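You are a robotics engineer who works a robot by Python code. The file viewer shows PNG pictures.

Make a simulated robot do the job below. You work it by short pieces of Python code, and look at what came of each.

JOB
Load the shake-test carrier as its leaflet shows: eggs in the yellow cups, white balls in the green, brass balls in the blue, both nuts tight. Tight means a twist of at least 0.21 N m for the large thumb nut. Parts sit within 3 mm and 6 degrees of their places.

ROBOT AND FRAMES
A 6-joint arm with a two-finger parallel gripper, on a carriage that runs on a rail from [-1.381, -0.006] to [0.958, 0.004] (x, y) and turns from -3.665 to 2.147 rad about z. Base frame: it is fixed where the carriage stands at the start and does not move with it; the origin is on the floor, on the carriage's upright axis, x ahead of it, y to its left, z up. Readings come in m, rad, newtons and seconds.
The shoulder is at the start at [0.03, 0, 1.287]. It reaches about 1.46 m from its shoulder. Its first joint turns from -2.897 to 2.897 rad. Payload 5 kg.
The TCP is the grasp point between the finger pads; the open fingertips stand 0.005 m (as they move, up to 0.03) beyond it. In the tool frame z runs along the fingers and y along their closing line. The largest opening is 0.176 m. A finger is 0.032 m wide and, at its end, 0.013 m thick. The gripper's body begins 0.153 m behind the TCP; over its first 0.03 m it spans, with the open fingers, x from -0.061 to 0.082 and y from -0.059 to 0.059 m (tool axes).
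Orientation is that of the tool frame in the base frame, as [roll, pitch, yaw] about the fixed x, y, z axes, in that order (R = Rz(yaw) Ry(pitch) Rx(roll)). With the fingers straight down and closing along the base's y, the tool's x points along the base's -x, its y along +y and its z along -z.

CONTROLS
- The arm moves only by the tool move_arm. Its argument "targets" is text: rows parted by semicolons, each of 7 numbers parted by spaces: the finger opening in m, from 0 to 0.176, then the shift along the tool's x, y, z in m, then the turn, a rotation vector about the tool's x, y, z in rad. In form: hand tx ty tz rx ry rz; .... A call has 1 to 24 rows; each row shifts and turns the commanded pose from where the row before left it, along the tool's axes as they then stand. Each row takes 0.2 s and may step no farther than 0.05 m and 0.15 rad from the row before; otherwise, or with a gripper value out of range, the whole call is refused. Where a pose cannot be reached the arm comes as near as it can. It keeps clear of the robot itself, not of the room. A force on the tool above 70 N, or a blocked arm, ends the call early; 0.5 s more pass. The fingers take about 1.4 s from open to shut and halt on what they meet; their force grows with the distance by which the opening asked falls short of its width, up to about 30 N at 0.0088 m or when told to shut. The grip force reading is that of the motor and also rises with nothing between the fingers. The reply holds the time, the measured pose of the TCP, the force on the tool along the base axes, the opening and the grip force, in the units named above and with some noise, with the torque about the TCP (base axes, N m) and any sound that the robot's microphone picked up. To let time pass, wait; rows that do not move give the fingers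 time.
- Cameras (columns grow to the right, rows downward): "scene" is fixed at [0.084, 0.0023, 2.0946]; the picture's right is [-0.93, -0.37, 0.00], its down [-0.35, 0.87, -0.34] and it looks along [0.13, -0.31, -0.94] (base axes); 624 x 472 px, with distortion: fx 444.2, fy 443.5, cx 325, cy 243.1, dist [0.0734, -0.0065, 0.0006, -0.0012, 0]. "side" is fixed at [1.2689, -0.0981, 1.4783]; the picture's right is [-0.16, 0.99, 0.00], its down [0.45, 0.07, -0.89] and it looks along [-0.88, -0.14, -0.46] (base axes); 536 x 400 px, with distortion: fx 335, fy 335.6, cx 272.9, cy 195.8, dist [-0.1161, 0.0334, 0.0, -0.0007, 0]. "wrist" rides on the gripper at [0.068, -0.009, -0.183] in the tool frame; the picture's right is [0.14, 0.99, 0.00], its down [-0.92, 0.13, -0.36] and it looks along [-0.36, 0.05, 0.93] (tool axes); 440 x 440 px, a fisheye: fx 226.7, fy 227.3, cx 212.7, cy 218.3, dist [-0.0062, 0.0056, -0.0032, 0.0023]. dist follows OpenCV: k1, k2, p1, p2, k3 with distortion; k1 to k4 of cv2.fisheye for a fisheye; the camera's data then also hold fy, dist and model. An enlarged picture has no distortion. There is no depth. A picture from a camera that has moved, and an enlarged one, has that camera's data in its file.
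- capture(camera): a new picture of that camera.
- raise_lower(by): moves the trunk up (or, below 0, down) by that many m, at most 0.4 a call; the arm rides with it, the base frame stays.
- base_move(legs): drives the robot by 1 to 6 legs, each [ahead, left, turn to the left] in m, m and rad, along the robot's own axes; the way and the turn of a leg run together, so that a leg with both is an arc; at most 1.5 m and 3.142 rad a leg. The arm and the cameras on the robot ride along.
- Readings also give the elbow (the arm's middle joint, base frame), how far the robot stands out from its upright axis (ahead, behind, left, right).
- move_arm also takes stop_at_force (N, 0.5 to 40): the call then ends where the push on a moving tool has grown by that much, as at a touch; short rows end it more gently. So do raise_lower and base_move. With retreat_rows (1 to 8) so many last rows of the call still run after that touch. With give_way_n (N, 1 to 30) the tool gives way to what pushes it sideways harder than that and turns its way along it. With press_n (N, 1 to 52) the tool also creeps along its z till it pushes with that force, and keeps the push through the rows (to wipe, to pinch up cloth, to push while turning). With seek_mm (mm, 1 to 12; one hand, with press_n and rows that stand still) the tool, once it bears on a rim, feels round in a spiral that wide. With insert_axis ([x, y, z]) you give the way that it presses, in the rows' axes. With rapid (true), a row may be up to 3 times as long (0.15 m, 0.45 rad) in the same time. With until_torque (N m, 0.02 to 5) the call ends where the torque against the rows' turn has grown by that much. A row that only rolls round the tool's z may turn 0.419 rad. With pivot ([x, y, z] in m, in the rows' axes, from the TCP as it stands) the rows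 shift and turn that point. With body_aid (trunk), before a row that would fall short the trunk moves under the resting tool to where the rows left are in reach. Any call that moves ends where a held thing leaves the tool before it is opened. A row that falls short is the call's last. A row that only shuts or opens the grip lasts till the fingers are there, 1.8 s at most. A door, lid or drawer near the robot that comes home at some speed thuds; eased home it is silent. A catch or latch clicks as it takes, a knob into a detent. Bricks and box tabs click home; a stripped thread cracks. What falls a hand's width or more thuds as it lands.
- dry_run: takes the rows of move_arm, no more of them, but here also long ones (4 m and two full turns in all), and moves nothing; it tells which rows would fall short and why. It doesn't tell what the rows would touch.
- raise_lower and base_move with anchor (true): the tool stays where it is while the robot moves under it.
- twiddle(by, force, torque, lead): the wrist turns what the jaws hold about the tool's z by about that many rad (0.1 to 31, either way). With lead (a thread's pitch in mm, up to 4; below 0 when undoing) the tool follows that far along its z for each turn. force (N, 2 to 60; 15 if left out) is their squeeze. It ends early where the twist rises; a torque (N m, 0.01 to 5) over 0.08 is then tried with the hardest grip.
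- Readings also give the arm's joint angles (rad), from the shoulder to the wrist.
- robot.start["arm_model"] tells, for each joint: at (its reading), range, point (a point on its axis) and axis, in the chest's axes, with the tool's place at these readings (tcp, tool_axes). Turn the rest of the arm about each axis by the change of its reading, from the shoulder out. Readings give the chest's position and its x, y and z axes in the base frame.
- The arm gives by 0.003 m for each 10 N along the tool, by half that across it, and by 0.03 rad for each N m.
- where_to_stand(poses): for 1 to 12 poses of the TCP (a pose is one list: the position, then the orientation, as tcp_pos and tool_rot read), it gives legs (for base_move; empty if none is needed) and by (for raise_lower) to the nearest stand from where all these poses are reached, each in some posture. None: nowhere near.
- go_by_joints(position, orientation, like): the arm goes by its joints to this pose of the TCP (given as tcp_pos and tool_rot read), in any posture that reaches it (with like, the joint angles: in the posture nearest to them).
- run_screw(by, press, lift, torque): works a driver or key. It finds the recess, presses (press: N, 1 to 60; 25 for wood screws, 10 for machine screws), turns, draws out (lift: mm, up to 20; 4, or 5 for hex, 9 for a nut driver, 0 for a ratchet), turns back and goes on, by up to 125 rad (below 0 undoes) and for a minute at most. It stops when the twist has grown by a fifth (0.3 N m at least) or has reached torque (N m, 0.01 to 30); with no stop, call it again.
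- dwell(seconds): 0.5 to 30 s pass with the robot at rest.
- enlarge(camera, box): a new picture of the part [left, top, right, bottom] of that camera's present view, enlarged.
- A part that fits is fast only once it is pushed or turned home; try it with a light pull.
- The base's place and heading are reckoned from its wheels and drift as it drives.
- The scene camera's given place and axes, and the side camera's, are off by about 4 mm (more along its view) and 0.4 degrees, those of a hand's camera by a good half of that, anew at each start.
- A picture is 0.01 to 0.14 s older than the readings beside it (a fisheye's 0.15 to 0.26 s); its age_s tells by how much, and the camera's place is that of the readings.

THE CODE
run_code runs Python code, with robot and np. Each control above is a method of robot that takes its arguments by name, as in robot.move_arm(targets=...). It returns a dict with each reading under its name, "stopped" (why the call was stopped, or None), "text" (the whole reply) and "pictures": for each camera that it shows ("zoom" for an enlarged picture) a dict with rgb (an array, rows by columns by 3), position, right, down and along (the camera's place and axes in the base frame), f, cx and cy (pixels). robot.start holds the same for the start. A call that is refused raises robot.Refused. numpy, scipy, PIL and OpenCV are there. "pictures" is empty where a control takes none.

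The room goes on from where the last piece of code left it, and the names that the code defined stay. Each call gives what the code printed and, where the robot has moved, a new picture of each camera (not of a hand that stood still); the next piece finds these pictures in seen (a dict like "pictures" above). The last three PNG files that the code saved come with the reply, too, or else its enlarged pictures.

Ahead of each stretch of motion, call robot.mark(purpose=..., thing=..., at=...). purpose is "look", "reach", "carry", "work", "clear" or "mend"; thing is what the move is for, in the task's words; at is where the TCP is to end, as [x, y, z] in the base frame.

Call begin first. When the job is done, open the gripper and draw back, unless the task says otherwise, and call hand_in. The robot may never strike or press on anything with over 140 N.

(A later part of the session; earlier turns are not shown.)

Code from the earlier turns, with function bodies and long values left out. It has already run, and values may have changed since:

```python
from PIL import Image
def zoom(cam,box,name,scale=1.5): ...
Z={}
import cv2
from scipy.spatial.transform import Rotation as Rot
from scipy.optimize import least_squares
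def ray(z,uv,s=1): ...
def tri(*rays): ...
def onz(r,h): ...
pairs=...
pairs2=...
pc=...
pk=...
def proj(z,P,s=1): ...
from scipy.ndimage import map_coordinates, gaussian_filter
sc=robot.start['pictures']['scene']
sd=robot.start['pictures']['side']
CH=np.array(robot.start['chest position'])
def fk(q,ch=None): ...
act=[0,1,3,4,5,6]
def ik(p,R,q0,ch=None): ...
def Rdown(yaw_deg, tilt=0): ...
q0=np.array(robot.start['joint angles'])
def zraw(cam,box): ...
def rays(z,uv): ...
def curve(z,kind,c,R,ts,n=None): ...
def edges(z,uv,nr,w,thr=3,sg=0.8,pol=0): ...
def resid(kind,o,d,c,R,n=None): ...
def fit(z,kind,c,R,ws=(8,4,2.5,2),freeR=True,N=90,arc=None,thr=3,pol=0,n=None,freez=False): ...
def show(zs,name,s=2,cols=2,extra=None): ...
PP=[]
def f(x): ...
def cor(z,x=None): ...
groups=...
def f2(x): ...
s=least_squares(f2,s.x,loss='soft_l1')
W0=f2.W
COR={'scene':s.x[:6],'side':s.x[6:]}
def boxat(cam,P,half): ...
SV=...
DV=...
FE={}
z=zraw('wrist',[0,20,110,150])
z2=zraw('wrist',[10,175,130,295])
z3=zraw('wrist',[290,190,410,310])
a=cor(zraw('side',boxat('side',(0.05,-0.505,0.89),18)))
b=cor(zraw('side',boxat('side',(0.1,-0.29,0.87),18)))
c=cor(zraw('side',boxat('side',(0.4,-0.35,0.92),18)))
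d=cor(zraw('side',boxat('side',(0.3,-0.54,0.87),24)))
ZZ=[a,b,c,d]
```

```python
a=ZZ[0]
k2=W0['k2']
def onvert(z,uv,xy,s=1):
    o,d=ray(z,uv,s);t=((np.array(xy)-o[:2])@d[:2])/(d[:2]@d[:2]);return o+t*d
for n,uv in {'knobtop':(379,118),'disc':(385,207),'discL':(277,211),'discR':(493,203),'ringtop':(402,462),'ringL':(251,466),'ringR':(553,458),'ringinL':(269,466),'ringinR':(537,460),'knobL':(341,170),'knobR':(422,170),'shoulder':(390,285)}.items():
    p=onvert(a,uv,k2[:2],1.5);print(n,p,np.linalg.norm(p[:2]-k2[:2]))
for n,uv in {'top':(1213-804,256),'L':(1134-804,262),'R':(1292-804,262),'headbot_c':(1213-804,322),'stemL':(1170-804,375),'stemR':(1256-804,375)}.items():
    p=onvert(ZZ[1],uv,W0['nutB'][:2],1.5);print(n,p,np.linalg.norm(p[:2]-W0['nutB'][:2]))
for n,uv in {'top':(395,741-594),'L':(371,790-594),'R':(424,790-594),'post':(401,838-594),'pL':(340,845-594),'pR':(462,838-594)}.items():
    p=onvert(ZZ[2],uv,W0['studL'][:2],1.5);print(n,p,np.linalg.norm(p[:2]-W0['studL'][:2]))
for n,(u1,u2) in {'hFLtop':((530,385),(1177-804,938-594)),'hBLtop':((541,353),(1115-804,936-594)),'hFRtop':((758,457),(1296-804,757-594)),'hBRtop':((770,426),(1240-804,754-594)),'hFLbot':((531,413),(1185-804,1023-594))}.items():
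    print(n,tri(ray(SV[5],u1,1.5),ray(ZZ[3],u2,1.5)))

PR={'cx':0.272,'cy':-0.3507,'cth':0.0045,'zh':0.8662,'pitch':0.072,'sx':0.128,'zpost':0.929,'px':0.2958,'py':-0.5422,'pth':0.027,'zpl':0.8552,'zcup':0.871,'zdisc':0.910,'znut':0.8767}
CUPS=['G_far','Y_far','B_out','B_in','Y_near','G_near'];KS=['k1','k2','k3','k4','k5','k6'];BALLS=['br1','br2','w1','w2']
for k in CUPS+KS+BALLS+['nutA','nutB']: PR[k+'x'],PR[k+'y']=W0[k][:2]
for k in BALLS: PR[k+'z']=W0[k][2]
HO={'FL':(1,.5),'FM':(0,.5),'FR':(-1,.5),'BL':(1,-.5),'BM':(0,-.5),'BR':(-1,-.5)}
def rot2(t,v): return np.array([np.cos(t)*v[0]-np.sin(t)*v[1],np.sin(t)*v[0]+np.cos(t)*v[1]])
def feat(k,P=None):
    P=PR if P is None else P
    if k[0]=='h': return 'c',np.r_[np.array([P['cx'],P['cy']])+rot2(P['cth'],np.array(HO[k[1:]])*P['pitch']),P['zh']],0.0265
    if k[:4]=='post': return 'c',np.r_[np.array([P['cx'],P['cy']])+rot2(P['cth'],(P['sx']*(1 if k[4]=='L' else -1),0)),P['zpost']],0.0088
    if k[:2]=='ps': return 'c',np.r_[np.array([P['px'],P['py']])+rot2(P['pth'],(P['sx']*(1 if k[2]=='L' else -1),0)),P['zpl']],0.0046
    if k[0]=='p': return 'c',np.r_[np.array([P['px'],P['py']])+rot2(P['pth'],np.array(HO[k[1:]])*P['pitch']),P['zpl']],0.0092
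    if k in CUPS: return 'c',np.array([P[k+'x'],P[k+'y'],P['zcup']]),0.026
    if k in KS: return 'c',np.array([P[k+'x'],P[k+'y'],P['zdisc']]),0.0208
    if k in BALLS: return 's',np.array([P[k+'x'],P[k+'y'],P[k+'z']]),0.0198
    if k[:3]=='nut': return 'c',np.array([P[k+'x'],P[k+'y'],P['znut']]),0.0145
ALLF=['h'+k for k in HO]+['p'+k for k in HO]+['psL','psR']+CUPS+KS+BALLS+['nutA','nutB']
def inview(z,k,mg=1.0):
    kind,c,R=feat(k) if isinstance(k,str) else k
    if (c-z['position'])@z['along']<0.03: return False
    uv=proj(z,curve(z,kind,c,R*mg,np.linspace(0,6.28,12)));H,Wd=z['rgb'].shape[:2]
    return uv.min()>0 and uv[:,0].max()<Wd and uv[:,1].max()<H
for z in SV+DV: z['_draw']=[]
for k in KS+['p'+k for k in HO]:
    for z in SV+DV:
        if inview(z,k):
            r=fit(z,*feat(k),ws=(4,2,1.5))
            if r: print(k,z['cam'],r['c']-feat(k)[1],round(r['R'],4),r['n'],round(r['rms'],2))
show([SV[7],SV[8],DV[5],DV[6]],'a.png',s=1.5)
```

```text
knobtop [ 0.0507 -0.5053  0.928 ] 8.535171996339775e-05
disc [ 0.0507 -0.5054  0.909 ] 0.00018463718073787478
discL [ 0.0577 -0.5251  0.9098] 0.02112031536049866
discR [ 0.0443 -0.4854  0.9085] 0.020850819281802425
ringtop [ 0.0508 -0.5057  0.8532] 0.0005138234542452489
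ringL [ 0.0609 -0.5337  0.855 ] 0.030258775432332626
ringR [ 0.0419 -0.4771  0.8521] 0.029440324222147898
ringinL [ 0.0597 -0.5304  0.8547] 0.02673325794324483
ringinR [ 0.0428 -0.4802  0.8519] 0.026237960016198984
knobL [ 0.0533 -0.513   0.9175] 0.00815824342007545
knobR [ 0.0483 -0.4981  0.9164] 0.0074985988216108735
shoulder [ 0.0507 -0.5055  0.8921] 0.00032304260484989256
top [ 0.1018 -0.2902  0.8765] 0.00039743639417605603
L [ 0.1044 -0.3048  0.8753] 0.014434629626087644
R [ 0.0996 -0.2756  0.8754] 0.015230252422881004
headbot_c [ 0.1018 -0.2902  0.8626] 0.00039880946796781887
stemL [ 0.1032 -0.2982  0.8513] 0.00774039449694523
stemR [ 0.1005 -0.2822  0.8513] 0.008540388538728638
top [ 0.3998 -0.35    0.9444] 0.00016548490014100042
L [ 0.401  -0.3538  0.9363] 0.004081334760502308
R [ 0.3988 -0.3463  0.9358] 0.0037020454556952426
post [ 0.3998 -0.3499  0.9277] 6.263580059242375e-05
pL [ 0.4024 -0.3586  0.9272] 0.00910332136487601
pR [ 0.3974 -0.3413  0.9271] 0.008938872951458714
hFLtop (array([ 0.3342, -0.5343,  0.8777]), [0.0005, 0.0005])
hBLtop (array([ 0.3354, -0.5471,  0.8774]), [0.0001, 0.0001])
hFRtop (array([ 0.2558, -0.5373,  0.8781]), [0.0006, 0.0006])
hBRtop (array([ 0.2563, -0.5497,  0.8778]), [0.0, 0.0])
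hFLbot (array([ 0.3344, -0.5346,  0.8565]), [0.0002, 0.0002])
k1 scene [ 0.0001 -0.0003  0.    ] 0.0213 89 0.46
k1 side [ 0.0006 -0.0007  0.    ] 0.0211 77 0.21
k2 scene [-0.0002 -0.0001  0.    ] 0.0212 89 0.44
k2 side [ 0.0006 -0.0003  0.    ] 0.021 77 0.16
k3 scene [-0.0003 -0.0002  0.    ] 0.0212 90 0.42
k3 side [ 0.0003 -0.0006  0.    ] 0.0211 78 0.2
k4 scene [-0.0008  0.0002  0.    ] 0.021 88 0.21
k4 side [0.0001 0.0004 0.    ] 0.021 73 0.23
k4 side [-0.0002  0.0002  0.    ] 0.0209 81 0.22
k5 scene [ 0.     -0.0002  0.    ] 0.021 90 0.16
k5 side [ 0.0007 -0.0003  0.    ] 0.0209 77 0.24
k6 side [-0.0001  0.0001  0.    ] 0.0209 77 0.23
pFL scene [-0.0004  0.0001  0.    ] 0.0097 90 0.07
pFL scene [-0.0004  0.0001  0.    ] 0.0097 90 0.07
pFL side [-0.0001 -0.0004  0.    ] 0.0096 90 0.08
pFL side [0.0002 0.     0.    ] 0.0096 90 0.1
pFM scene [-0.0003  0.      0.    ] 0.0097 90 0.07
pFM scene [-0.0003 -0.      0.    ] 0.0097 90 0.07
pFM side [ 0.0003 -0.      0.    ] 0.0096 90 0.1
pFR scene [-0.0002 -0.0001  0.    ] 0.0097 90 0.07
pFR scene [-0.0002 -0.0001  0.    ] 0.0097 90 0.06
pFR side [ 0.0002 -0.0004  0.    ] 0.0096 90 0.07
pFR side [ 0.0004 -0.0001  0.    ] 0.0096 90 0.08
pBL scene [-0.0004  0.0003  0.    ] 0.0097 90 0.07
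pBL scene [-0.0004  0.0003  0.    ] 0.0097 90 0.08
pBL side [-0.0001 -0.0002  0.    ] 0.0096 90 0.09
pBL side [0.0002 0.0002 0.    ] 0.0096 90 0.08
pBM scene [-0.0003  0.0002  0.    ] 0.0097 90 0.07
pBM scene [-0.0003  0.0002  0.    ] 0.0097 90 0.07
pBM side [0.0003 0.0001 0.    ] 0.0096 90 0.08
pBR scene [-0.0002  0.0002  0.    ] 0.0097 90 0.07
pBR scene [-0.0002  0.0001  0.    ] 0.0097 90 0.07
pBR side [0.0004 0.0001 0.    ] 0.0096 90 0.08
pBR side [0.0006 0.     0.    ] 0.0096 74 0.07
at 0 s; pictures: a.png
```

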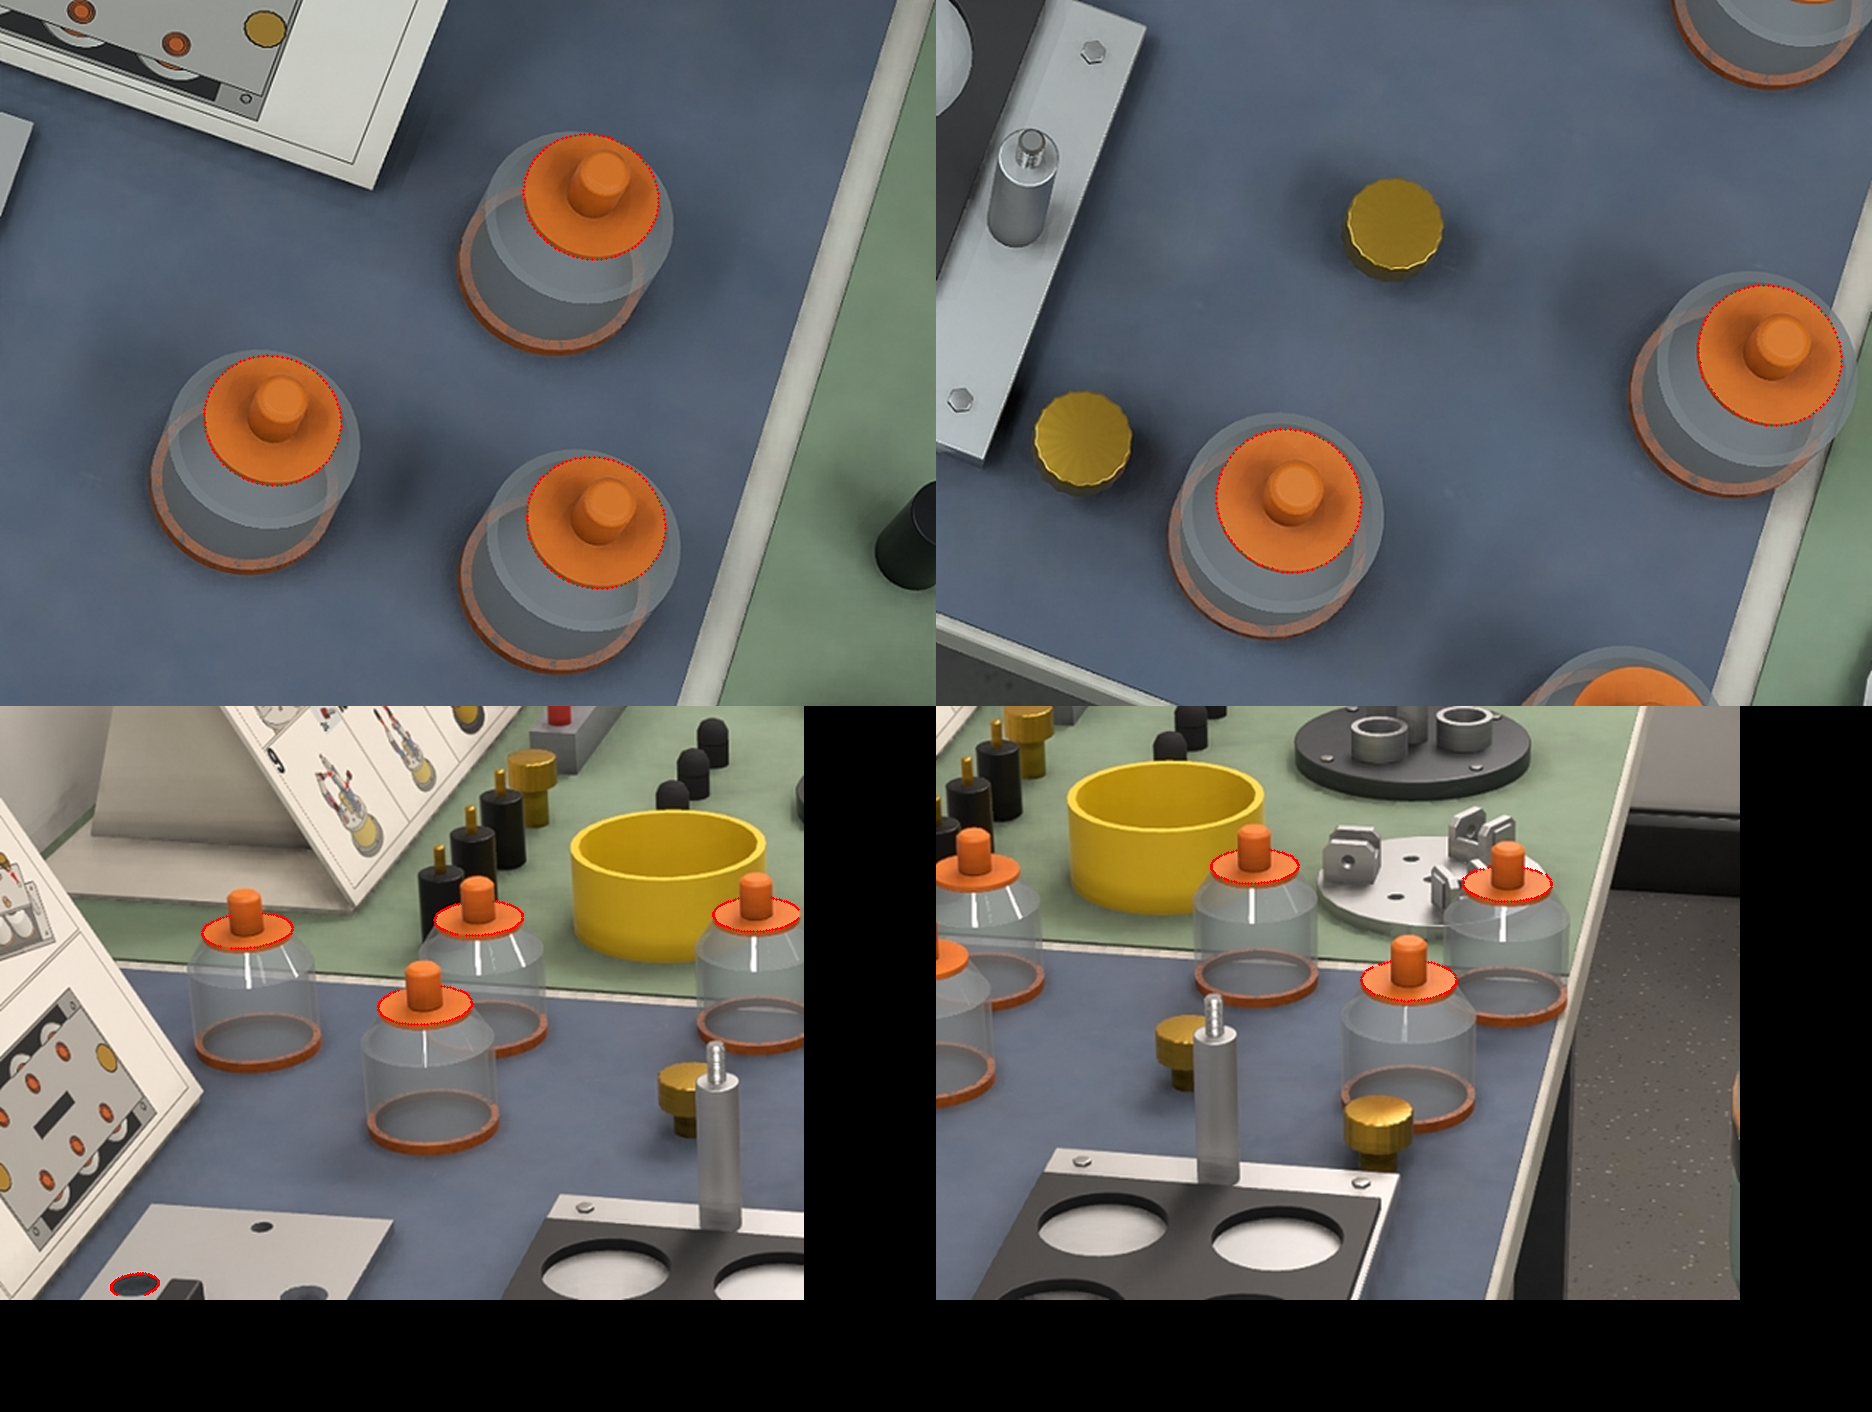

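```python
def chk(bx,poses,dz=0):
    ch=CH+np.array([bx,0,dz])
    for n,(p,R) in poses.items():
        p=np.array(p);wv=p-R[:,2]*0.333-ch
        az=np.arctan2(wv[1],wv[0]-0.03);qq=q0.copy();qq[0]=-az;qq[6]=0
        q,e,m=ik(p,R,qq,ch)
        print('  ',n.ljust(8),np.round(q[act],2),round(e,4),round(m,2))
P1={'Gfar':((0.577,-0.78,0.88),Rdown(90,22)),'Gfar_pl':((0.272,-0.305,0.89),Rdown(90,22)),'Yfar':((0.578,-0.703,0.885),Rdown(90)),'Bout':((0.608,-0.619,0.885),Rdown(90)),'hFR':((0.2,-0.315,0.895),Rdown(90)),'hFRhi':((0.2,-0.315,1.0),Rdown(90)),
'egg1':((0.597,-0.425,0.885),Rdown(90,55)),'egg2':((0.517,-0.425,0.885),Rdown(90,55)),'eggBM':((0.272,-0.397,0.91),Rdown(90,-35)),'eggFL':((0.344,-0.325,0.91),Rdown(90,-35)),
'egg1b':((0.597,-0.425,0.885),Rdown(-90,-55)),'eggBMb':((0.272,-0.397,0.91),Rdown(-90,35))}
for bx in [-0.15,-0.22,-0.3]:
    print(bx);chk(bx,P1)
P2={k:((PR[k+'x'],PR[k+'y'],0.945),Rdown(90)) for k in KS}
P2.update({'hFL':((0.344,-0.315,0.96),Rdown(90)),'nutB':((0.101,-0.29,0.89),Rdown(90)),'stL':((0.4,-0.35,0.97),Rdown(90)),'plate':((0.296,-0.542,0.89),Rdown(180))})
for bx in [-0.5,-0.58]:
    print(bx);chk(bx,P2)
```

```text
-0.15
   Gfar     [ 0.75  1.15  1.27 -0.57  0.53  1.29] 0.0 0.91
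   Gfar_pl  [ 0.43  0.89  2.56  0.66 -0.58  0.53] 0.0 0.0
   Yfar     [0.79 1.16 1.15 0.   0.83 0.78] 0.0 0.9
   Bout     [ 0.7   1.12  1.28 -0.    0.75  0.87] 0.0 0.94
   hFR      [ 0.78  0.82  2.54  0.   -0.22  0.79] 0.0 0.03
   hFRhi    [ 0.78  0.59  2.54 -0.    0.01  0.8 ] 0.0 0.03
   egg1     [ 0.21  1.12  1.84  1.49 -0.93 -0.22] 0.0 0.72
   egg2     [ 0.23  1.09  2.02  1.35 -0.95 -0.03] 0.0 0.54
   eggBM    [0.98 0.95 1.96 0.45 0.82 0.18] 0.0 0.61
   eggFL    [0.84 0.94 1.99 0.58 0.78 0.2 ] 0.0 0.58
   egg1b    [ 0.21  1.12  1.84 -1.65  0.93 -0.22] 0.0 0.72
   eggBMb   [ 0.98  0.95  1.96  0.45  0.82 -2.96] 0.0 0.04
-0.22
   Gfar     [ 0.71  1.22  1.07 -0.49  0.65  1.23] 0.0 0.84
   Gfar_pl  [ 0.37  0.87  2.43  0.89 -0.47  0.34] 0.0 0.14
   Yfar     [0.74 1.25 0.93 0.   0.96 0.83] 0.0 0.81
   Bout     [0.66 1.19 1.07 0.   0.87 0.91] 0.0 0.87
   hFR      [ 0.68  0.81  2.43  0.   -0.1   0.89] 0.0 0.14
   hFRhi    [ 0.68  0.61  2.43 -0.    0.11  0.89] 0.0 0.14
   egg1     [ 0.19  1.15  1.67 -1.53  0.94  2.75] 0.0 0.25
   egg2     [ 0.21  1.11  1.86  1.47 -0.93 -0.2 ] 0.0 0.7
   eggBM    [0.9  0.97 1.86 0.48 0.87 0.25] 0.0 0.71
   eggFL    [0.77 0.97 1.87 0.58 0.84 0.29] 0.0 0.69
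   egg1b    [ 0.19  1.15  1.67 -1.53  0.94 -0.39] 0.0 0.9
   eggBMb   [ 0.9   0.97  1.86  0.48  0.87 -2.89] 0.0 0.11
-0.3
   Gfar     [ 0.66  1.34  0.76 -0.41  0.84  1.16] 0.0 0.71
   Gfar_pl  [ 0.32  0.87  2.27  1.25 -0.38  0.  ] 0.0 0.3
   Yfar     [0.69 1.4  0.54 0.   1.19 0.88] 0.0 0.51
   Bout     [0.61 1.32 0.75 0.   1.07 0.96] 0.0 0.72
   hFR      [ 0.59  0.82  2.29 -0.    0.03  0.98] 0.0 0.28
   hFRhi    [ 0.59  0.64  2.29 -0.    0.21  0.98] 0.0 0.27
   egg1     [ 0.17  1.21  1.45 -1.4   0.96  2.56] 0.0 0.45
   egg2     [ 0.19  1.15  1.67 -1.53  0.94  2.75] 0.0 0.25
   eggBM    [0.83 1.01 1.73 0.5  0.94 0.34] 0.0 0.84
   eggFL    [0.7  1.01 1.72 0.58 0.92 0.39] 0.0 0.84
   egg1b    [ 0.17  1.21  1.45 -1.4   0.96 -0.59] 0.0 0.85
   eggBMb   [ 0.83  1.01  1.73  0.5   0.94 -2.8 ] 0.0 0.2
-0.5
   k1       [ 0.94  0.85  1.85 -0.    0.45  0.63] 0.0 0.72
   k2       [ 0.77  0.82  1.93 -0.    0.39  0.8 ] 0.0 0.63
   k3       [ 0.88  0.78  2.09 -0.    0.28  0.69] 0.0 0.48
   k4       [ 0.77  0.73  2.34 -0.    0.08  0.8 ] 0.0 0.23
   k5       [ 0.51  0.74  2.26 -0.    0.15  1.06] 0.0 0.31
   k6       [ 0.58  0.71  2.5   0.   -0.07  0.99] 0.0 0.07
   hFL      [ 0.37  0.93  1.55 -0.    0.66  1.2 ] 0.0 1.02
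   nutB     [ 0.47  0.85  2.12 -0.    0.16  1.1 ] 0.0 0.44
   stL      [0.38 1.   1.35 0.   0.79 1.19] 0.0 1.06
   plate    [ 0.62  1.09  1.34 -0.    0.71 -0.62] 0.0 0.97
-0.58
   k1       [ 0.86  0.89  1.72 -0.    0.53  0.71] 0.0 0.85
   k2       [ 0.7   0.87  1.79 -0.    0.49  0.87] 0.0 0.78
   k3       [ 0.8   0.81  1.96 -0.    0.37  0.77] 0.0 0.6
   k4       [ 0.68  0.75  2.21 -0.    0.18  0.89] 0.0 0.36
   k5       [ 0.45  0.78  2.1  -0.    0.27  1.12] 0.0 0.47
   k6       [ 0.5   0.72  2.35 -0.    0.07  1.07] 0.0 0.21
   hFL      [0.34 1.02 1.31 0.   0.8  1.23] 0.0 1.04
   nutB     [ 0.42  0.89  1.96 -0.    0.29  1.15] 0.0 0.61
   stL      [0.35 1.11 1.07 0.   0.96 1.22] 0.0 0.95
   plate    [ 0.57  1.18  1.1   0.    0.87 -0.57] 0.0 0.88
at 0 s; pictures: none, as the robot has not moved
```

```python
for bx,dz in [(-0.24,-0.2),(-0.28,-0.2)]:
    print(bx,dz);chk(bx,P1,dz)
print('B');chk(-0.56,P2,-0.2)
```

```text
-0.24 -0.2
   Gfar     [ 0.69  1.06  1.   -0.39  0.87  1.1 ] 0.0 0.97
   Gfar_pl  [ 0.36  0.49  2.38 -1.23  0.38  2.4 ] 0.0 0.19
   Yfar     [0.73 1.1  0.83 0.   1.21 0.84] 0.0 0.79
   Bout     [0.65 1.04 0.98 0.   1.13 0.92] 0.0 0.88
   hFR      [ 0.66  0.44  2.36 -0.    0.34  0.92] 0.0 0.21
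   hFRhi    [ 0.66  0.28  2.28 -0.    0.59  0.92] 0.0 0.28
   egg1     [ 0.19  0.9   1.69 -1.36  0.97  2.47] 0.0 0.53
   egg2     [ 0.21  0.84  1.89 -1.48  0.94  2.63] 0.0 0.37
   eggBM    [0.88 0.72 1.83 0.41 1.12 0.4 ] 0.0 0.73
   eggFL    [0.75 0.71 1.84 0.49 1.09 0.48] 0.0 0.73
   egg1b    [ 0.19  0.9   1.69 -1.36  0.97 -0.67] 0.0 0.88
   eggBMb   [ 0.88  0.72  1.83  0.41  1.12 -2.74] 0.0 0.26
-0.28 -0.2
   Gfar     [ 0.67  1.12  0.85 -0.37  0.96  1.08] 0.0 0.81
   Gfar_pl  [ 0.33  0.52  2.3  -1.1   0.41  2.28] 0.0 0.26
   Yfar     [0.7  1.19 0.63 0.   1.33 0.87] 0.0 0.59
   Bout     [0.62 1.11 0.82 0.   1.22 0.95] 0.0 0.78
   hFR      [ 0.61  0.47  2.29 -0.    0.38  0.96] 0.0 0.27
   hFRhi    [ 0.61  0.31  2.22 -0.    0.61  0.96] 0.0 0.35
   egg1     [ 0.18  0.94  1.58 -1.31  0.99  2.39] 0.0 0.61
   egg2     [ 0.2   0.87  1.79 -1.42  0.95  2.55] 0.0 0.45
   eggBM    [0.84 0.74 1.77 0.43 1.15 0.44] 0.0 0.8
   eggFL    [0.72 0.74 1.77 0.5  1.12 0.52] 0.0 0.8
   egg1b    [ 0.18  0.94  1.58 -1.31  0.99 -0.75] 0.0 0.98
   eggBMb   [ 0.84  0.74  1.77  0.43  1.15 -2.7 ] 0.0 0.3
B
   k1       [0.88 0.65 1.69 0.   0.8  0.69] 0.0 0.87
   k2       [ 0.72  0.62  1.76 -0.    0.76  0.85] 0.0 0.8
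   k3       [ 0.82  0.54  1.94 -0.    0.66  0.75] 0.0 0.63
   k4       [ 0.7   0.43  2.17 -0.    0.54  0.87] 0.0 0.39
   k5       [ 0.47  0.48  2.07 -0.    0.59  1.1 ] 0.0 0.49
   k6       [ 0.52  0.36  2.32 -0.    0.46  1.05] 0.0 0.25
   hFL      [0.35 0.82 1.3  0.   1.02 1.22] 0.0 0.98
   nutB     [ 0.43  0.6   1.98 -0.    0.56  1.14] 0.0 0.59
   stL      [0.36 0.92 1.05 0.   1.17 1.21] 0.0 0.84
   plate    [ 0.58  0.96  1.13  0.    1.04 -0.58] 0.0 0.96
at 0 s; pictures: none, as the robot has not moved
```

```python
PR['zdisc']=0.9095
RAD={'p':0.0096}
_feat=feat
def feat(k,P=None):
    kind,c,R=_feat(k,P)
    if k[0]=='p' and k[1:] in HO: R=0.0096
    if k in KS: R=0.021
    return kind,c,R
VIEWS=[];OBS=[]
CP={}   # camera parameters
def Rof(z): 
    M=np.stack([z['right'],z['down'],z['along']],1);u,_,vt=np.linalg.svd(M);return u@vt
def vpose(v,C=None):
    C=CP if C is None else C
    x=C.get(v['cam'],np.zeros(6));p=v['pos']+v['R']@x[:3];R=v['R']@Rot.from_rotvec(x[3:]).as_matrix()
    j=C.get('j%d'%v['id'])
    if j is not None: p=p+j[:3];R=Rot.from_rotvec(j[3:]).as_matrix()@R
    st=C.get('st'+v['st'])
    if st is not None and v['cam']!='side':
        Rz=Rot.from_rotvec([0,0,st[2]]).as_matrix();p=Rz@(p-PIV)+PIV+np.r_[st[:2],st[3]];R=Rz@R
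    return p,R
PIV=np.array([0.272,-0.35,0])
def newview(cam,pic,st,jit=True,rd=None):
    v=dict(id=len(VIEWS),cam=cam,pos=np.array(pic['position'],float),R=Rof(pic),st=st,pic=pic,rd=rd);VIEWS.append(v)
    if jit: CP['j%d'%v['id']]=np.zeros(6)
    return v
def place(z,v):
    z=dict(z);p,R=vpose(v);z['position']=p;z['right'],z['down'],z['along']=R.T;z['_draw']=[];return z
def addobs(v,z,k,r,sig=None):
    d=r['c']-z['position'];dc=np.array([d@z['right'],d@z['down'],d@z['along']]);D=np.linalg.norm(dc)
    OBS.append(dict(v=v['id'],k=k,d=dc/D,sig=(sig or np.hypot(0.00008,0.35*r['px']))/D))
FIX={'pitch','sx','zpost'}
def ba(verbose=True,fix=(),jsig=(0.0003,0.0008),last=None):
    ks=sorted({o['k'] for o in OBS});pn=[k for k in PR if k not in FIX and k not in fix]
    cn=[k for k in CP if k not in fix];off={};n=len(pn)
    for k in cn: off[k]=n;n+=len(CP[k])
    x0=np.concatenate([[PR[k] for k in pn]]+[CP[k] for k in cn])
    sig=np.ones(n)*0.05;mu=x0.copy()
    for k in cn:
        s_={'scene':[.004]*3+[.006]*3,'side':[.006]*3+[.008]*3,'wrist':[.0025]*3+[.004]*3}.get(k) or ([jsig[0]]*3+[jsig[1]]*3 if k[0]=='j' else [.01,.01,.01,.0003])
        sig[off[k]:off[k]+len(s_)]=s_;mu[off[k]:off[k]+len(s_)]=0
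    vi=np.array([o['v'] for o in OBS]);ki=np.array([ks.index(o['k']) for o in OBS]);D=np.array([o['d'] for o in OBS]);S=np.array([o['sig'] for o in OBS])
    A=np.cross(D,[0,1.,0]);A/=np.linalg.norm(A,axis=1)[:,None];B=np.cross(D,A)
    def un(x):
        P=dict(PR);P.update(zip(pn,x));C=dict(CP);C.update({k:x[off[k]:off[k]+len(CP[k])] for k in cn});return P,C
    def res(F,Vp,VR):
        d=np.einsum('nij,ni->nj',VR[vi],F[ki]-Vp[vi]);d/=np.linalg.norm(d,axis=1)[:,None]
        return np.stack([(d*A).sum(1),(d*B).sum(1)],1).ravel()/np.repeat(S,2)
    def FF(P): return np.array([feat(k,P)[1] for k in ks])
    def VV(C):
        t=[vpose(v,C) for v in VIEWS];return np.array([a for a,b in t]),np.array([b for a,b in t])
    x=x0.copy()
    for it in range(5):
        P,C=un(x);F=FF(P);Vp,VR=VV(C);r=res(F,Vp,VR);J=np.zeros((len(r),n))
        for i in range(n):
            xx=x.copy();xx[i]+=1e-6;P2,C2=un(xx)
            if i<len(pn): J[:,i]=(res(FF(P2),Vp,VR)-r)/1e-6
            else:
                k=[k for k in cn if off[k]<=i][-1]
                if k[0]=='j':
                    a,b=Vp.copy(),VR.copy();a[int(k[1:])],b[int(k[1:])]=vpose(VIEWS[int(k[1:])],C2)
                else: a,b=VV(C2)
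                J[:,i]=(res(F,a,b)-r)/1e-6
        w=1/(1+(r/2.5)**2) if it>0 else np.ones(len(r))
        H=J.T@(w[:,None]*J)+np.diag(1/sig**2);x=x-np.linalg.solve(H,J.T@(w*r)+(x-mu)/sig**2)
    P,C=un(x);PR.update(P);CP.update(C);r=res(FF(P),*VV(C));sd_=np.sqrt(np.diag(np.linalg.inv(H)))
    ba.r=r.reshape(-1,2)
    if verbose:
        print('rms',np.sqrt(np.mean(r**2)).round(2),'outliers',[(o['v'],o['k'],np.round(e,1).tolist()) for o,e in zip(OBS,ba.r) if np.abs(e).max()>4])
        print({k:(round(float(PR[k]),4),round(float(sd_[pn.index(k)]),4)) for k in ['cx','cy','cth','zh','zcup'] if k in pn})
        js=[k for k in cn if k[0]=='j'][-(last or 6):]
        for k in cn:
            if k[0]!='j' or k in js: print(k,CP[k]*1000,'sd',np.round(sd_[off[k]:off[k]+len(CP[k])]*1000,2))
def look(v,ks,ws=(4,2.5,1.5),add=True,minn=45,pr=True,minbox=None,Rtol=0.0006):
    out={};zs=[]
    for k in ks:
        kind,c,R=feat(k);full=place(v['pic'],v);H,Wd=full['rgb'].shape[:2]
        z=next((z for z in zs if inview(z,k,1.25)),None)
        if z is None:
            uv=proj(full,curve(full,kind,c,R*1.4,np.linspace(0,6.28,16)));m=(uv.min(0)+uv.max(0))/2;h=max(np.ptp(uv[:,0])/2,np.ptp(uv[:,1])/2*Wd/H,minbox or Wd/12)
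            box=[max(0,m[0]-h),max(0,m[1]-h*H/Wd),min(Wd,m[0]+h),min(H,m[1]+h*H/Wd)]
            if box[2]-box[0]<h or box[3]-box[1]<h*H/Wd: continue
            try: z=place(zraw(v['cam'],box),v)
            except robot.Refused as e: continue
            zs.append(z)
        r=fit(z,kind,c,R,ws=ws)
        if r is None: continue
        good=r['n']>=minn and abs(r['R']-R)<Rtol
        if pr: print(v['cam'],k,np.round((r['c']-c)[:2]*1000,2),'R',round(r['R']*1000,2),r['n'],round(r['rms'],2),'' if good else 'BAD')
        if good:
            out[k]=r
            if add: addobs(v,z,k,r)
    look.zs=zs
    return out
for cam,pic in [('scene',sc),('side',sd)]:
    Rr=Rof(pic);CP[cam]=np.r_[Rr.T@COR[cam][:3],Rr.T@COR[cam][3:]]
CP['wrist']=np.zeros(6)
v0=newview('scene',sc,'0',False);v1=newview('side',sd,'0',False);v2=newview('wrist',robot.start['pictures']['wrist'],'0',rd=robot.start)
look(v0,ALLF,pr=False);look(v1,ALLF,pr=False);print(len(OBS));ba()
look(v2,['G_near','Y_near','w1','br1','br2','w2','hFL','hFM','psL'],ws=(8,4,2,1.5),minbox=20);show(look.zs,'a.png',s=1,cols=3);ba()
```

```text
57
rms 0.21 outliers []
{'cx': (0.2727, 0.0041), 'cy': (-0.3513, 0.0037), 'cth': (0.0053, 0.0041), 'zh': (0.8648, 0.0037), 'zcup': (0.8688, 0.0034)}
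scene [-0.1961 -1.5793 -1.4992  2.024   1.7306  4.1097] sd [3.36 3.46 3.31 1.87 2.13 3.62]
side [ 2.4185  3.2454  2.5826 -0.2012 -2.4665 -2.5204] sd [4.48 3.53 3.64 0.96 3.4  1.83]
wrist [0. 0. 0. 0. 0. 0.] sd [2.5 2.5 2.5 4.  4.  4. ]
j2 [0. 0. 0. 0. 0. 0.] sd [0.3 0.3 0.3 0.8 0.8 0.8]
wrist G_near [ 0.63 -5.  ] R 24.79 28 0.27 BAD
wrist Y_near [ 0.33 -4.49] R 25.13 33 0.28 BAD
wrist w1 [-0.61 -1.61] R 20.88 26 0.29 BAD
wrist br1 [-1.38 -6.77] R 19.83 86 0.32 
wrist br2 [-1.42 -5.87] R 19.79 50 0.32 
wrist w2 [-2.65 -5.89] R 20.01 89 0.06 
wrist hFL [-0.9  -2.06] R 25.87 54 0.22 BAD
wrist hFM [-0.42 -1.77] R 25.92 51 0.15 
rms 0.66 outliers [(2, 'hFM', [6.6, 0.2])]
{'cx': (0.2722, 0.0029), 'cy': (-0.3536, 0.0026), 'cth': (0.0037, 0.0034), 'zh': (0.8661, 0.0025), 'zcup': (0.8699, 0.0024)}
scene [ 0.5528 -3.035  -1.7399  2.5257  2.52    5.5792] sd [2.9  2.92 2.33 1.76 1.93 2.95]
side [-1.4341  1.6578  2.9183 -0.2934 -1.0509 -1.7769] sd [3.46 2.66 2.59 0.94 2.81 1.53]
wrist [ 1.2856  0.1417  0.673   0.8318  1.6962 -1.2229] sd [2.16 2.16 2.13 2.89 3.2  3.09]
j2 [ 0.0028  0.0191 -0.0083  0.0405  0.0392  0.0702] sd [0.3  0.3  0.3  0.79 0.79 0.79]
at 0 s; pictures: a.png
```

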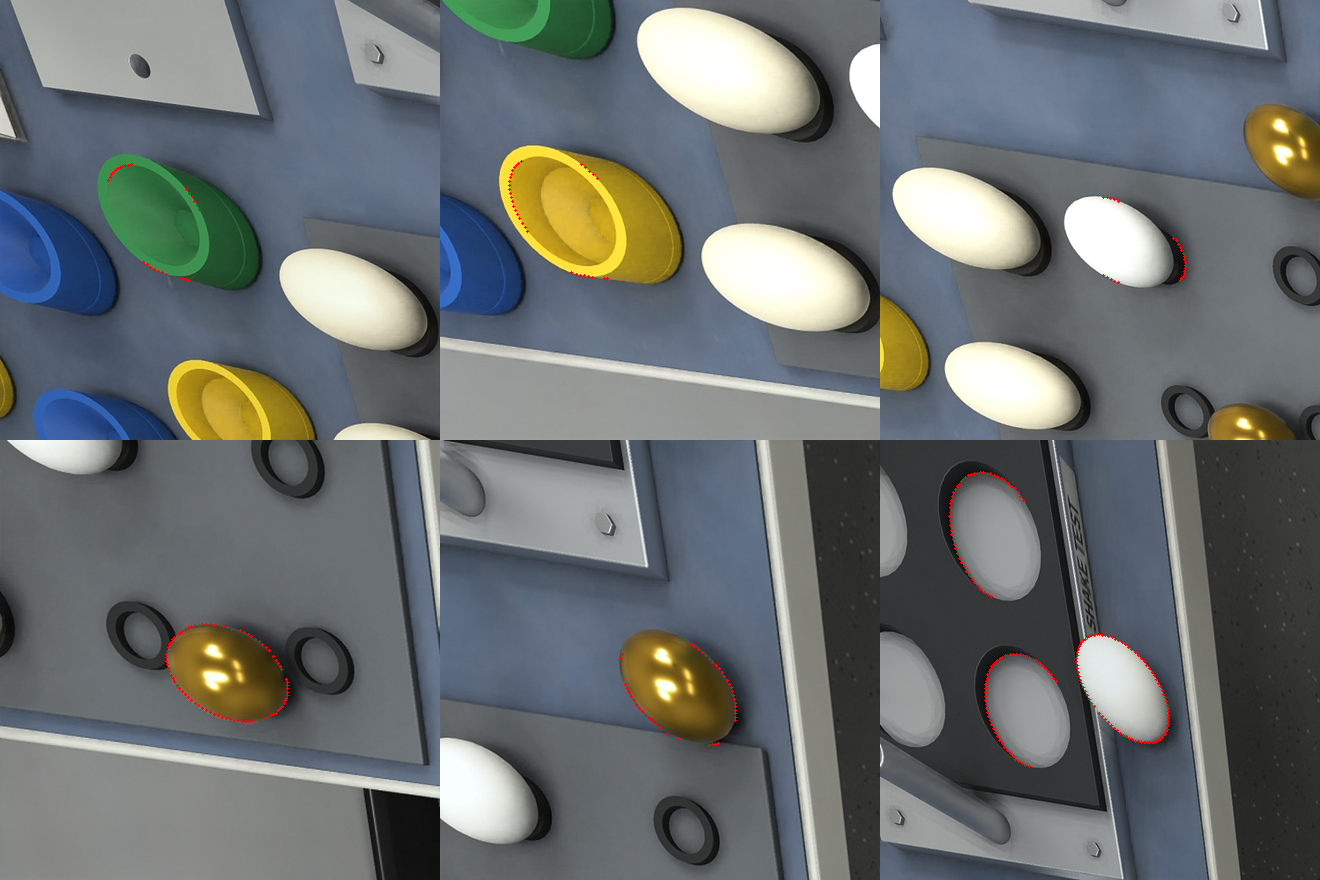

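```python
def coarse(z,kind,c,R,rng=0.006,cap=10,n=None,arc=None):
    c=np.array(c,float);ts=np.linspace(0,2*np.pi,60,endpoint=False) if arc is None else np.radians(np.linspace(arc[0],arc[1],60))
    I=gaussian_filter(z['rgb'].astype(np.float32),(1.2,1.2,0));gx=np.gradient(I,axis=1);gy=np.gradient(I,axis=0);H,Wd=I.shape[:2]
    uv=proj(z,curve(z,kind,c,R,ts,n));tg=proj(z,curve(z,kind,c,R,ts+1e-3,n))-uv;tg/=np.linalg.norm(tg,axis=1)[:,None];nr=np.stack([-tg[:,1],tg[:,0]],1)
    Jx=(proj(z,curve(z,kind,c+[1e-3,0,0],R,ts,n))-uv)*1e3;Jy=(proj(z,curve(z,kind,c+[0,1e-3,0],R,ts,n))-uv)*1e3
    sx=0.8/np.linalg.norm(Jx,axis=1).mean();sy=0.8/np.linalg.norm(Jy,axis=1).mean()
    X,Y=np.meshgrid(np.arange(-rng,rng,sx),np.arange(-rng,rng,sy));X=X.ravel();Y=Y.ravel()
    U=uv[None]+X[:,None,None]*Jx[None]+Y[:,None,None]*Jy[None]
    iu=np.clip(np.round(U[...,0]).astype(int),0,Wd-1);iv=np.clip(np.round(U[...,1]).astype(int),0,H-1)
    G=np.linalg.norm(gx[iv,iu]*nr[None,:,0,None]+gy[iv,iu]*nr[None,:,1,None],axis=2)
    sc_=np.log1p(np.minimum(G,cap*3)/2).mean(1);i=sc_.argmax()
    return c+[X[i],Y[i],0]
_fit=fit
def fit(z,kind,c,R,ws=(2.5,2,1.5),rng=0.004,**kw):
    if rng: c=coarse(z,kind,c,R,rng,n=kw.get('n'),arc=kw.get('arc'))
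    return _fit(z,kind,c,R,ws=ws,**kw)
def look(v,ks,rng=0.004,add=True,minn=50,pr=True,minbox=None,Rtol=0.0005,ws=(2.5,2,1.5)):
    out={};zs=[]
    for k in ks:
        kind,c,R=feat(k);full=place(v['pic'],v);H,Wd=full['rgb'].shape[:2]
        z=next((z for z in zs if inview(z,k,1.25)),None)
        if z is None:
            uv=proj(full,curve(full,kind,c,R*1.35+rng,np.linspace(0,6.28,16)));m=(uv.min(0)+uv.max(0))/2;h=max(np.ptp(uv[:,0])/2,np.ptp(uv[:,1])/2*Wd/H,minbox or Wd/12)
            box=[max(0,m[0]-h),max(0,m[1]-h*H/Wd),min(Wd,m[0]+h),min(H,m[1]+h*H/Wd)]
            if box[2]-box[0]<h or box[3]-box[1]<h*H/Wd: continue
            try: z=place(zraw(v['cam'],box),v)
            except robot.Refused as e: continue
            zs.append(z)
        r=fit(z,kind,c,R,ws=ws,rng=rng)
        if r is None: continue
        good=r['n']>=minn and abs(r['R']-R)<Rtol
        if pr: print(v['cam'],k,np.round((r['c']-c)[:2]*1000,2),'R',round(r['R']*1000,2),r['n'],round(r['rms'],2),'' if good else 'BAD')
        if good:
            out[k]=r
            if add: addobs(v,z,k,r)
    look.zs=zs
    return out
OBS[:]=[o for o in OBS if o['v']!=2]
look(v2,['G_near','Y_near','w1','br1','br2','w2','hFL','hFM','psL'],minbox=20);show(look.zs,'a.png',s=1,cols=3);ba()
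robot.mark(purpose='reach',thing='green cup',at=[0.492,-0.538,0.885])
r=robot.base_move(legs=[[-0.25,0,0]]);print(r['text'])
r=robot.raise_lower(by=-0.2);print(r['text']);LAST=r
```

```text
wrist G_near [ 0.53 -0.45] R 25.96 90 0.03 
wrist Y_near [ 1.01 -0.01] R 25.97 90 0.07 
wrist w1 [-0.24 -0.84] R 19.73 90 0.05 
wrist br1 [-0.    0.06] R 19.76 81 0.28 
wrist br2 [-0.67 -0.98] R 19.37 89 0.15 
wrist w2 [-0.94 -1.08] R 19.79 89 0.05 
wrist hFL [-1.5 -0.6] R 26.09 78 0.18 
wrist hFM [-1.45 -0.78] R 26.17 79 0.13 
wrist psL [ 0.51 -0.36] R 4.51 90 0.03 
rms 0.22 outliers []
{'cx': (0.2709, 0.0027), 'cy': (-0.3542, 0.0024), 'cth': (0.0056, 0.0032), 'zh': (0.8663, 0.0027), 'zcup': (0.8708, 0.0025)}
scene [ 1.3574 -3.6088 -2.3746  2.5726  1.9483  3.747 ] sd [2.77 2.72 2.43 1.73 1.91 2.7 ]
side [ 0.2514  0.6127  2.9031 -0.3662 -2.7829 -2.6721] sd [3.04 2.59 2.57 0.93 2.58 1.43]
wrist [1.0942 0.2435 1.2128 0.0222 0.0478 0.3249] sd [2.05 2.13 2.13 2.58 2.31 2.83]
j2 [ 0.0073  0.0169 -0.015   0.0063  0.0018 -0.0114] sd [0.3  0.3  0.3  0.79 0.79 0.79]
time_s: 2.1
tcp_pos: [0.4148, 0.1636, 1.237]
tool_rot: [-3.141, 0.0, 3.139]
force: [0.2, -0.2, 0.6]
moment: [-0.01, -0.02, 0.0]
gripper_width: 0.1759
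gripper_force: 0.0
joint angles: [-0.255, 0.393, 0.0, 1.963, 0.0, 0.785, 0.255]
elbow: [0.06, 0.0733, 1.8689]
trunk travel left (down, up): [-0.254, 0.096]
robot x, y, heading: [-0.2493, 0.0008, -0.0]
stands out: [1.438, 1.364, 0.296, 0.247]
chest position: [-0.2484, -0.0, 1.2884]
chest axes: [[1.0, -0.0016, 0.0001], [0.0016, 1.0, 0.0], [-0.0001, 0.0, 1.0]]
time_s: 5.1
tcp_pos: [0.4145, 0.1629, 1.0371]
tool_rot: [-3.141, 0.0, 3.139]
force: [0.2, -0.1, -0.5]
moment: [-0.02, -0.02, -0.03]
gripper_width: 0.1759
gripper_force: 0.0
joint angles: [-0.253, 0.393, 0.0, 1.963, 0.0, 0.785, 0.253]
elbow: [0.0575, 0.0707, 1.6664]
trunk travel left (down, up): [-0.054, 0.296]
robot x, y, heading: [-0.2443, -0.0026, 0.0]
stands out: [1.439, 1.363, 0.296, 0.247]
chest position: [-0.2497, -0.0001, 1.0862]
chest axes: [[1.0, -0.0017, 0.0], [0.0017, 1.0, 0.0], [0.0, 0.0, 1.0]]
at 5 s; pictures: scene, wrist, side, a.png
```

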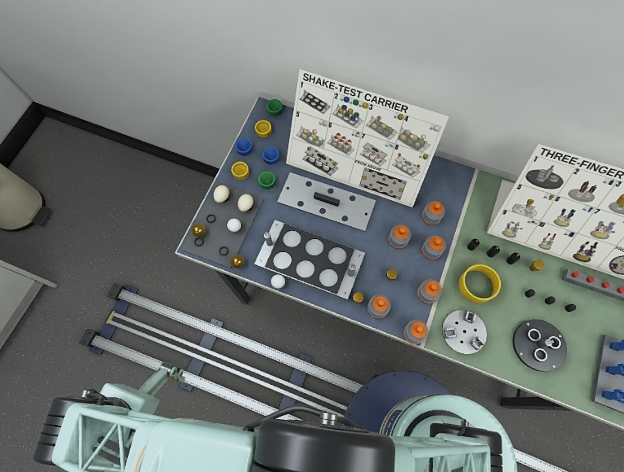

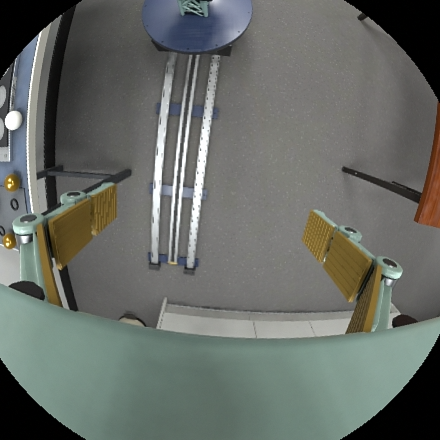

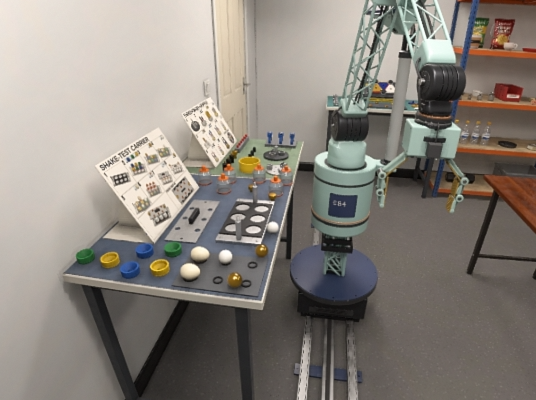

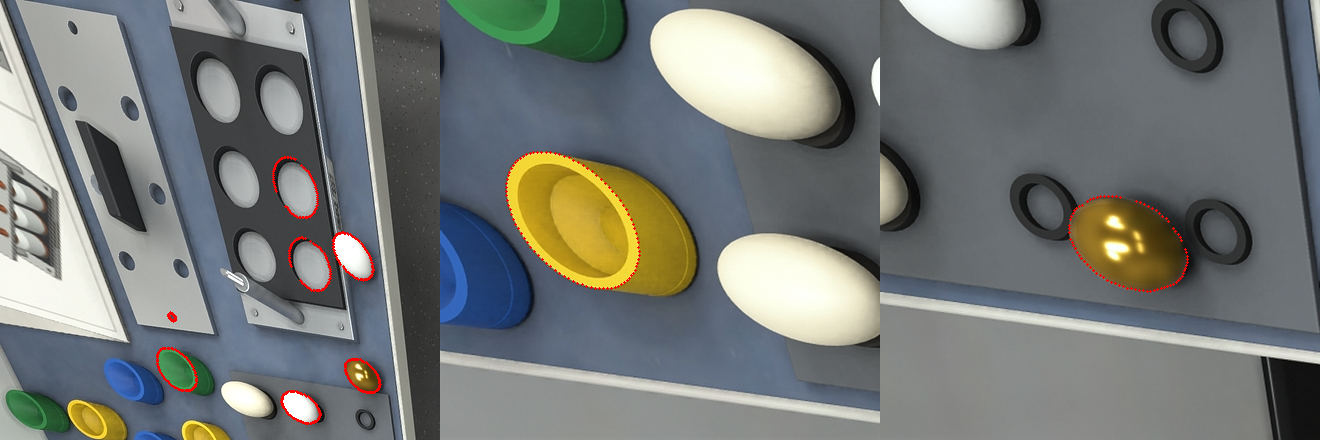

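```python
for k,v in seen.items(): print(k,v['position'],v['right'],v['down'],v['along'],v['age_s'])
def RT(r): return Rot.from_euler('xyz',r['tool_rot']).as_matrix()
def rel(r,pic):
    R=RT(r);return R.T@(pic['position']-np.array(r['tcp_pos'])),R.T@Rof(pic)
print(rel(robot.start,robot.start['pictures']['wrist']));print(rel(LAST,seen['wrist']))
def vpose(v,C=None):
    C=CP if C is None else C
    x=C.get(v['cam'],np.zeros(6));p=v['pos']+v['R']@x[:3];R=v['R']@Rot.from_rotvec(x[3:]).as_matrix()
    j=C.get('j%d'%v['id'])
    if j is not None: p=p+j[:3];R=Rot.from_rotvec(j[3:]).as_matrix()@R
    st=C.get('st'+v['st'])
    if st is not None and v['cam']=='wrist':
        Rz=Rot.from_rotvec([0,0,st[2]]).as_matrix();p=Rz@(p-PIV)+PIV+np.r_[st[:2],st[3]];R=Rz@R
    return p,R
CP['st0']=np.zeros(4)
from scipy.spatial.transform import Slerp
def poly(pts,rad):
    pts=[np.array(p,float) for p in pts];out=[pts[0]]
    for i in range(1,len(pts)-1):
        a,b,c=pts[i-1],pts[i],pts[i+1];r_=rad[i-1] if hasattr(rad,'__len__') else rad
        la,lc=np.linalg.norm(a-b),np.linalg.norm(c-b)
        if la<1e-6 or lc<1e-6: continue
        fa=0.9 if i==1 else 0.5;fc=0.9 if i==len(pts)-2 else 0.5
        p0=b+(a-b)/la*min(r_,la*fa);p2=b+(c-b)/lc*min(r_,lc*fc)
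        for t in np.linspace(0,1,14): out.append((1-t)**2*p0+2*t*(1-t)*b+t*t*p2)
    out.append(pts[-1]);out=np.array(out);s=np.r_[0,np.cumsum(np.linalg.norm(np.diff(out,axis=0),axis=1))]
    return out,s
def plan(p0,R0,pts,R1=None,rad=0.05,vmax=0.046,rspan=(0,1),n=None,ramp=3,wmax=0.135):
    out,s=poly([p0]+list(pts),rad);Ltot=s[-1];R1=R0 if R1 is None else R1
    rv=Rot.from_matrix(R0.T@R1).as_rotvec();ang=np.linalg.norm(rv)
    for N in range(n or 1,200):
        i=np.arange(N);v=np.minimum(1,np.minimum((i+1)/ramp,(N-i)/(ramp+0.5)));u=np.cumsum(v)/v.sum()
        f=np.clip((u-rspan[0])/(rspan[1]-rspan[0]),0,1);f=0.5*f+0.5*(3*f*f-2*f**3)
        if np.diff(np.r_[0,u]).max()*Ltot<=vmax and np.diff(np.r_[0,f]).max()*ang<=wmax: break
    return [(np.array([np.interp(a*Ltot,s,out[:,k]) for k in range(3)]),R0@Rot.from_rotvec(rv*b).as_matrix()) for a,b in zip(u,f)]
def torows(p,R,poses,w):
    rows=[]
    for i,(pp,RR) in enumerate(poses):
        wi=w[i] if hasattr(w,'__len__') else w
        rows.append(' '.join('%.6f'%x for x in np.r_[wi,R.T@(pp-p),Rot.from_matrix(R.T@RR).as_rotvec()]));p,R=pp,RR
    return '; '.join(rows)
CMD=[np.array([0.4145,0.163,1.0365]),RT(LAST)]
ps=plan(*CMD,[(0.47,-0.42,1.02),(0.492,-0.538,0.98),(0.492,-0.538,0.935)],Rdown(90),rspan=(0,0.8))
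print(len(ps));print(robot.dry_run(targets=torows(*CMD,ps,0.075))['text'])
```

```text
scene [0.084  0.0023 2.0946] [-0.9279 -0.3729  0.    ] [-0.3512  0.874  -0.3357] [ 0.1252 -0.3115 -0.942 ] 0.068
wrist [0.3477 0.1519 1.2192] [-0.1372  0.9905 -0.0006] [0.9233 0.1281 0.3619] [ 0.3586  0.0491 -0.9322] 0.21
side [ 1.2689 -0.0981  1.4783] [-0.1605  0.987   0.    ] [ 0.4497  0.0731 -0.8902] [-0.8786 -0.1429 -0.4556] 0.075
(array([ 0.0683, -0.0107, -0.1846]), array([[ 0.1382, -0.9229, -0.3594],
       [ 0.9904,  0.1287,  0.0504],
       [-0.0002, -0.3629,  0.9318]]))
(array([ 0.0668, -0.0113, -0.1821]), array([[ 0.1398, -0.923 , -0.3585],
       [ 0.9902,  0.1303,  0.0506],
       [ 0.    , -0.362 ,  0.9322]]))
21
every row is in reach
at 5 s; pictures: scene, wrist, side
```

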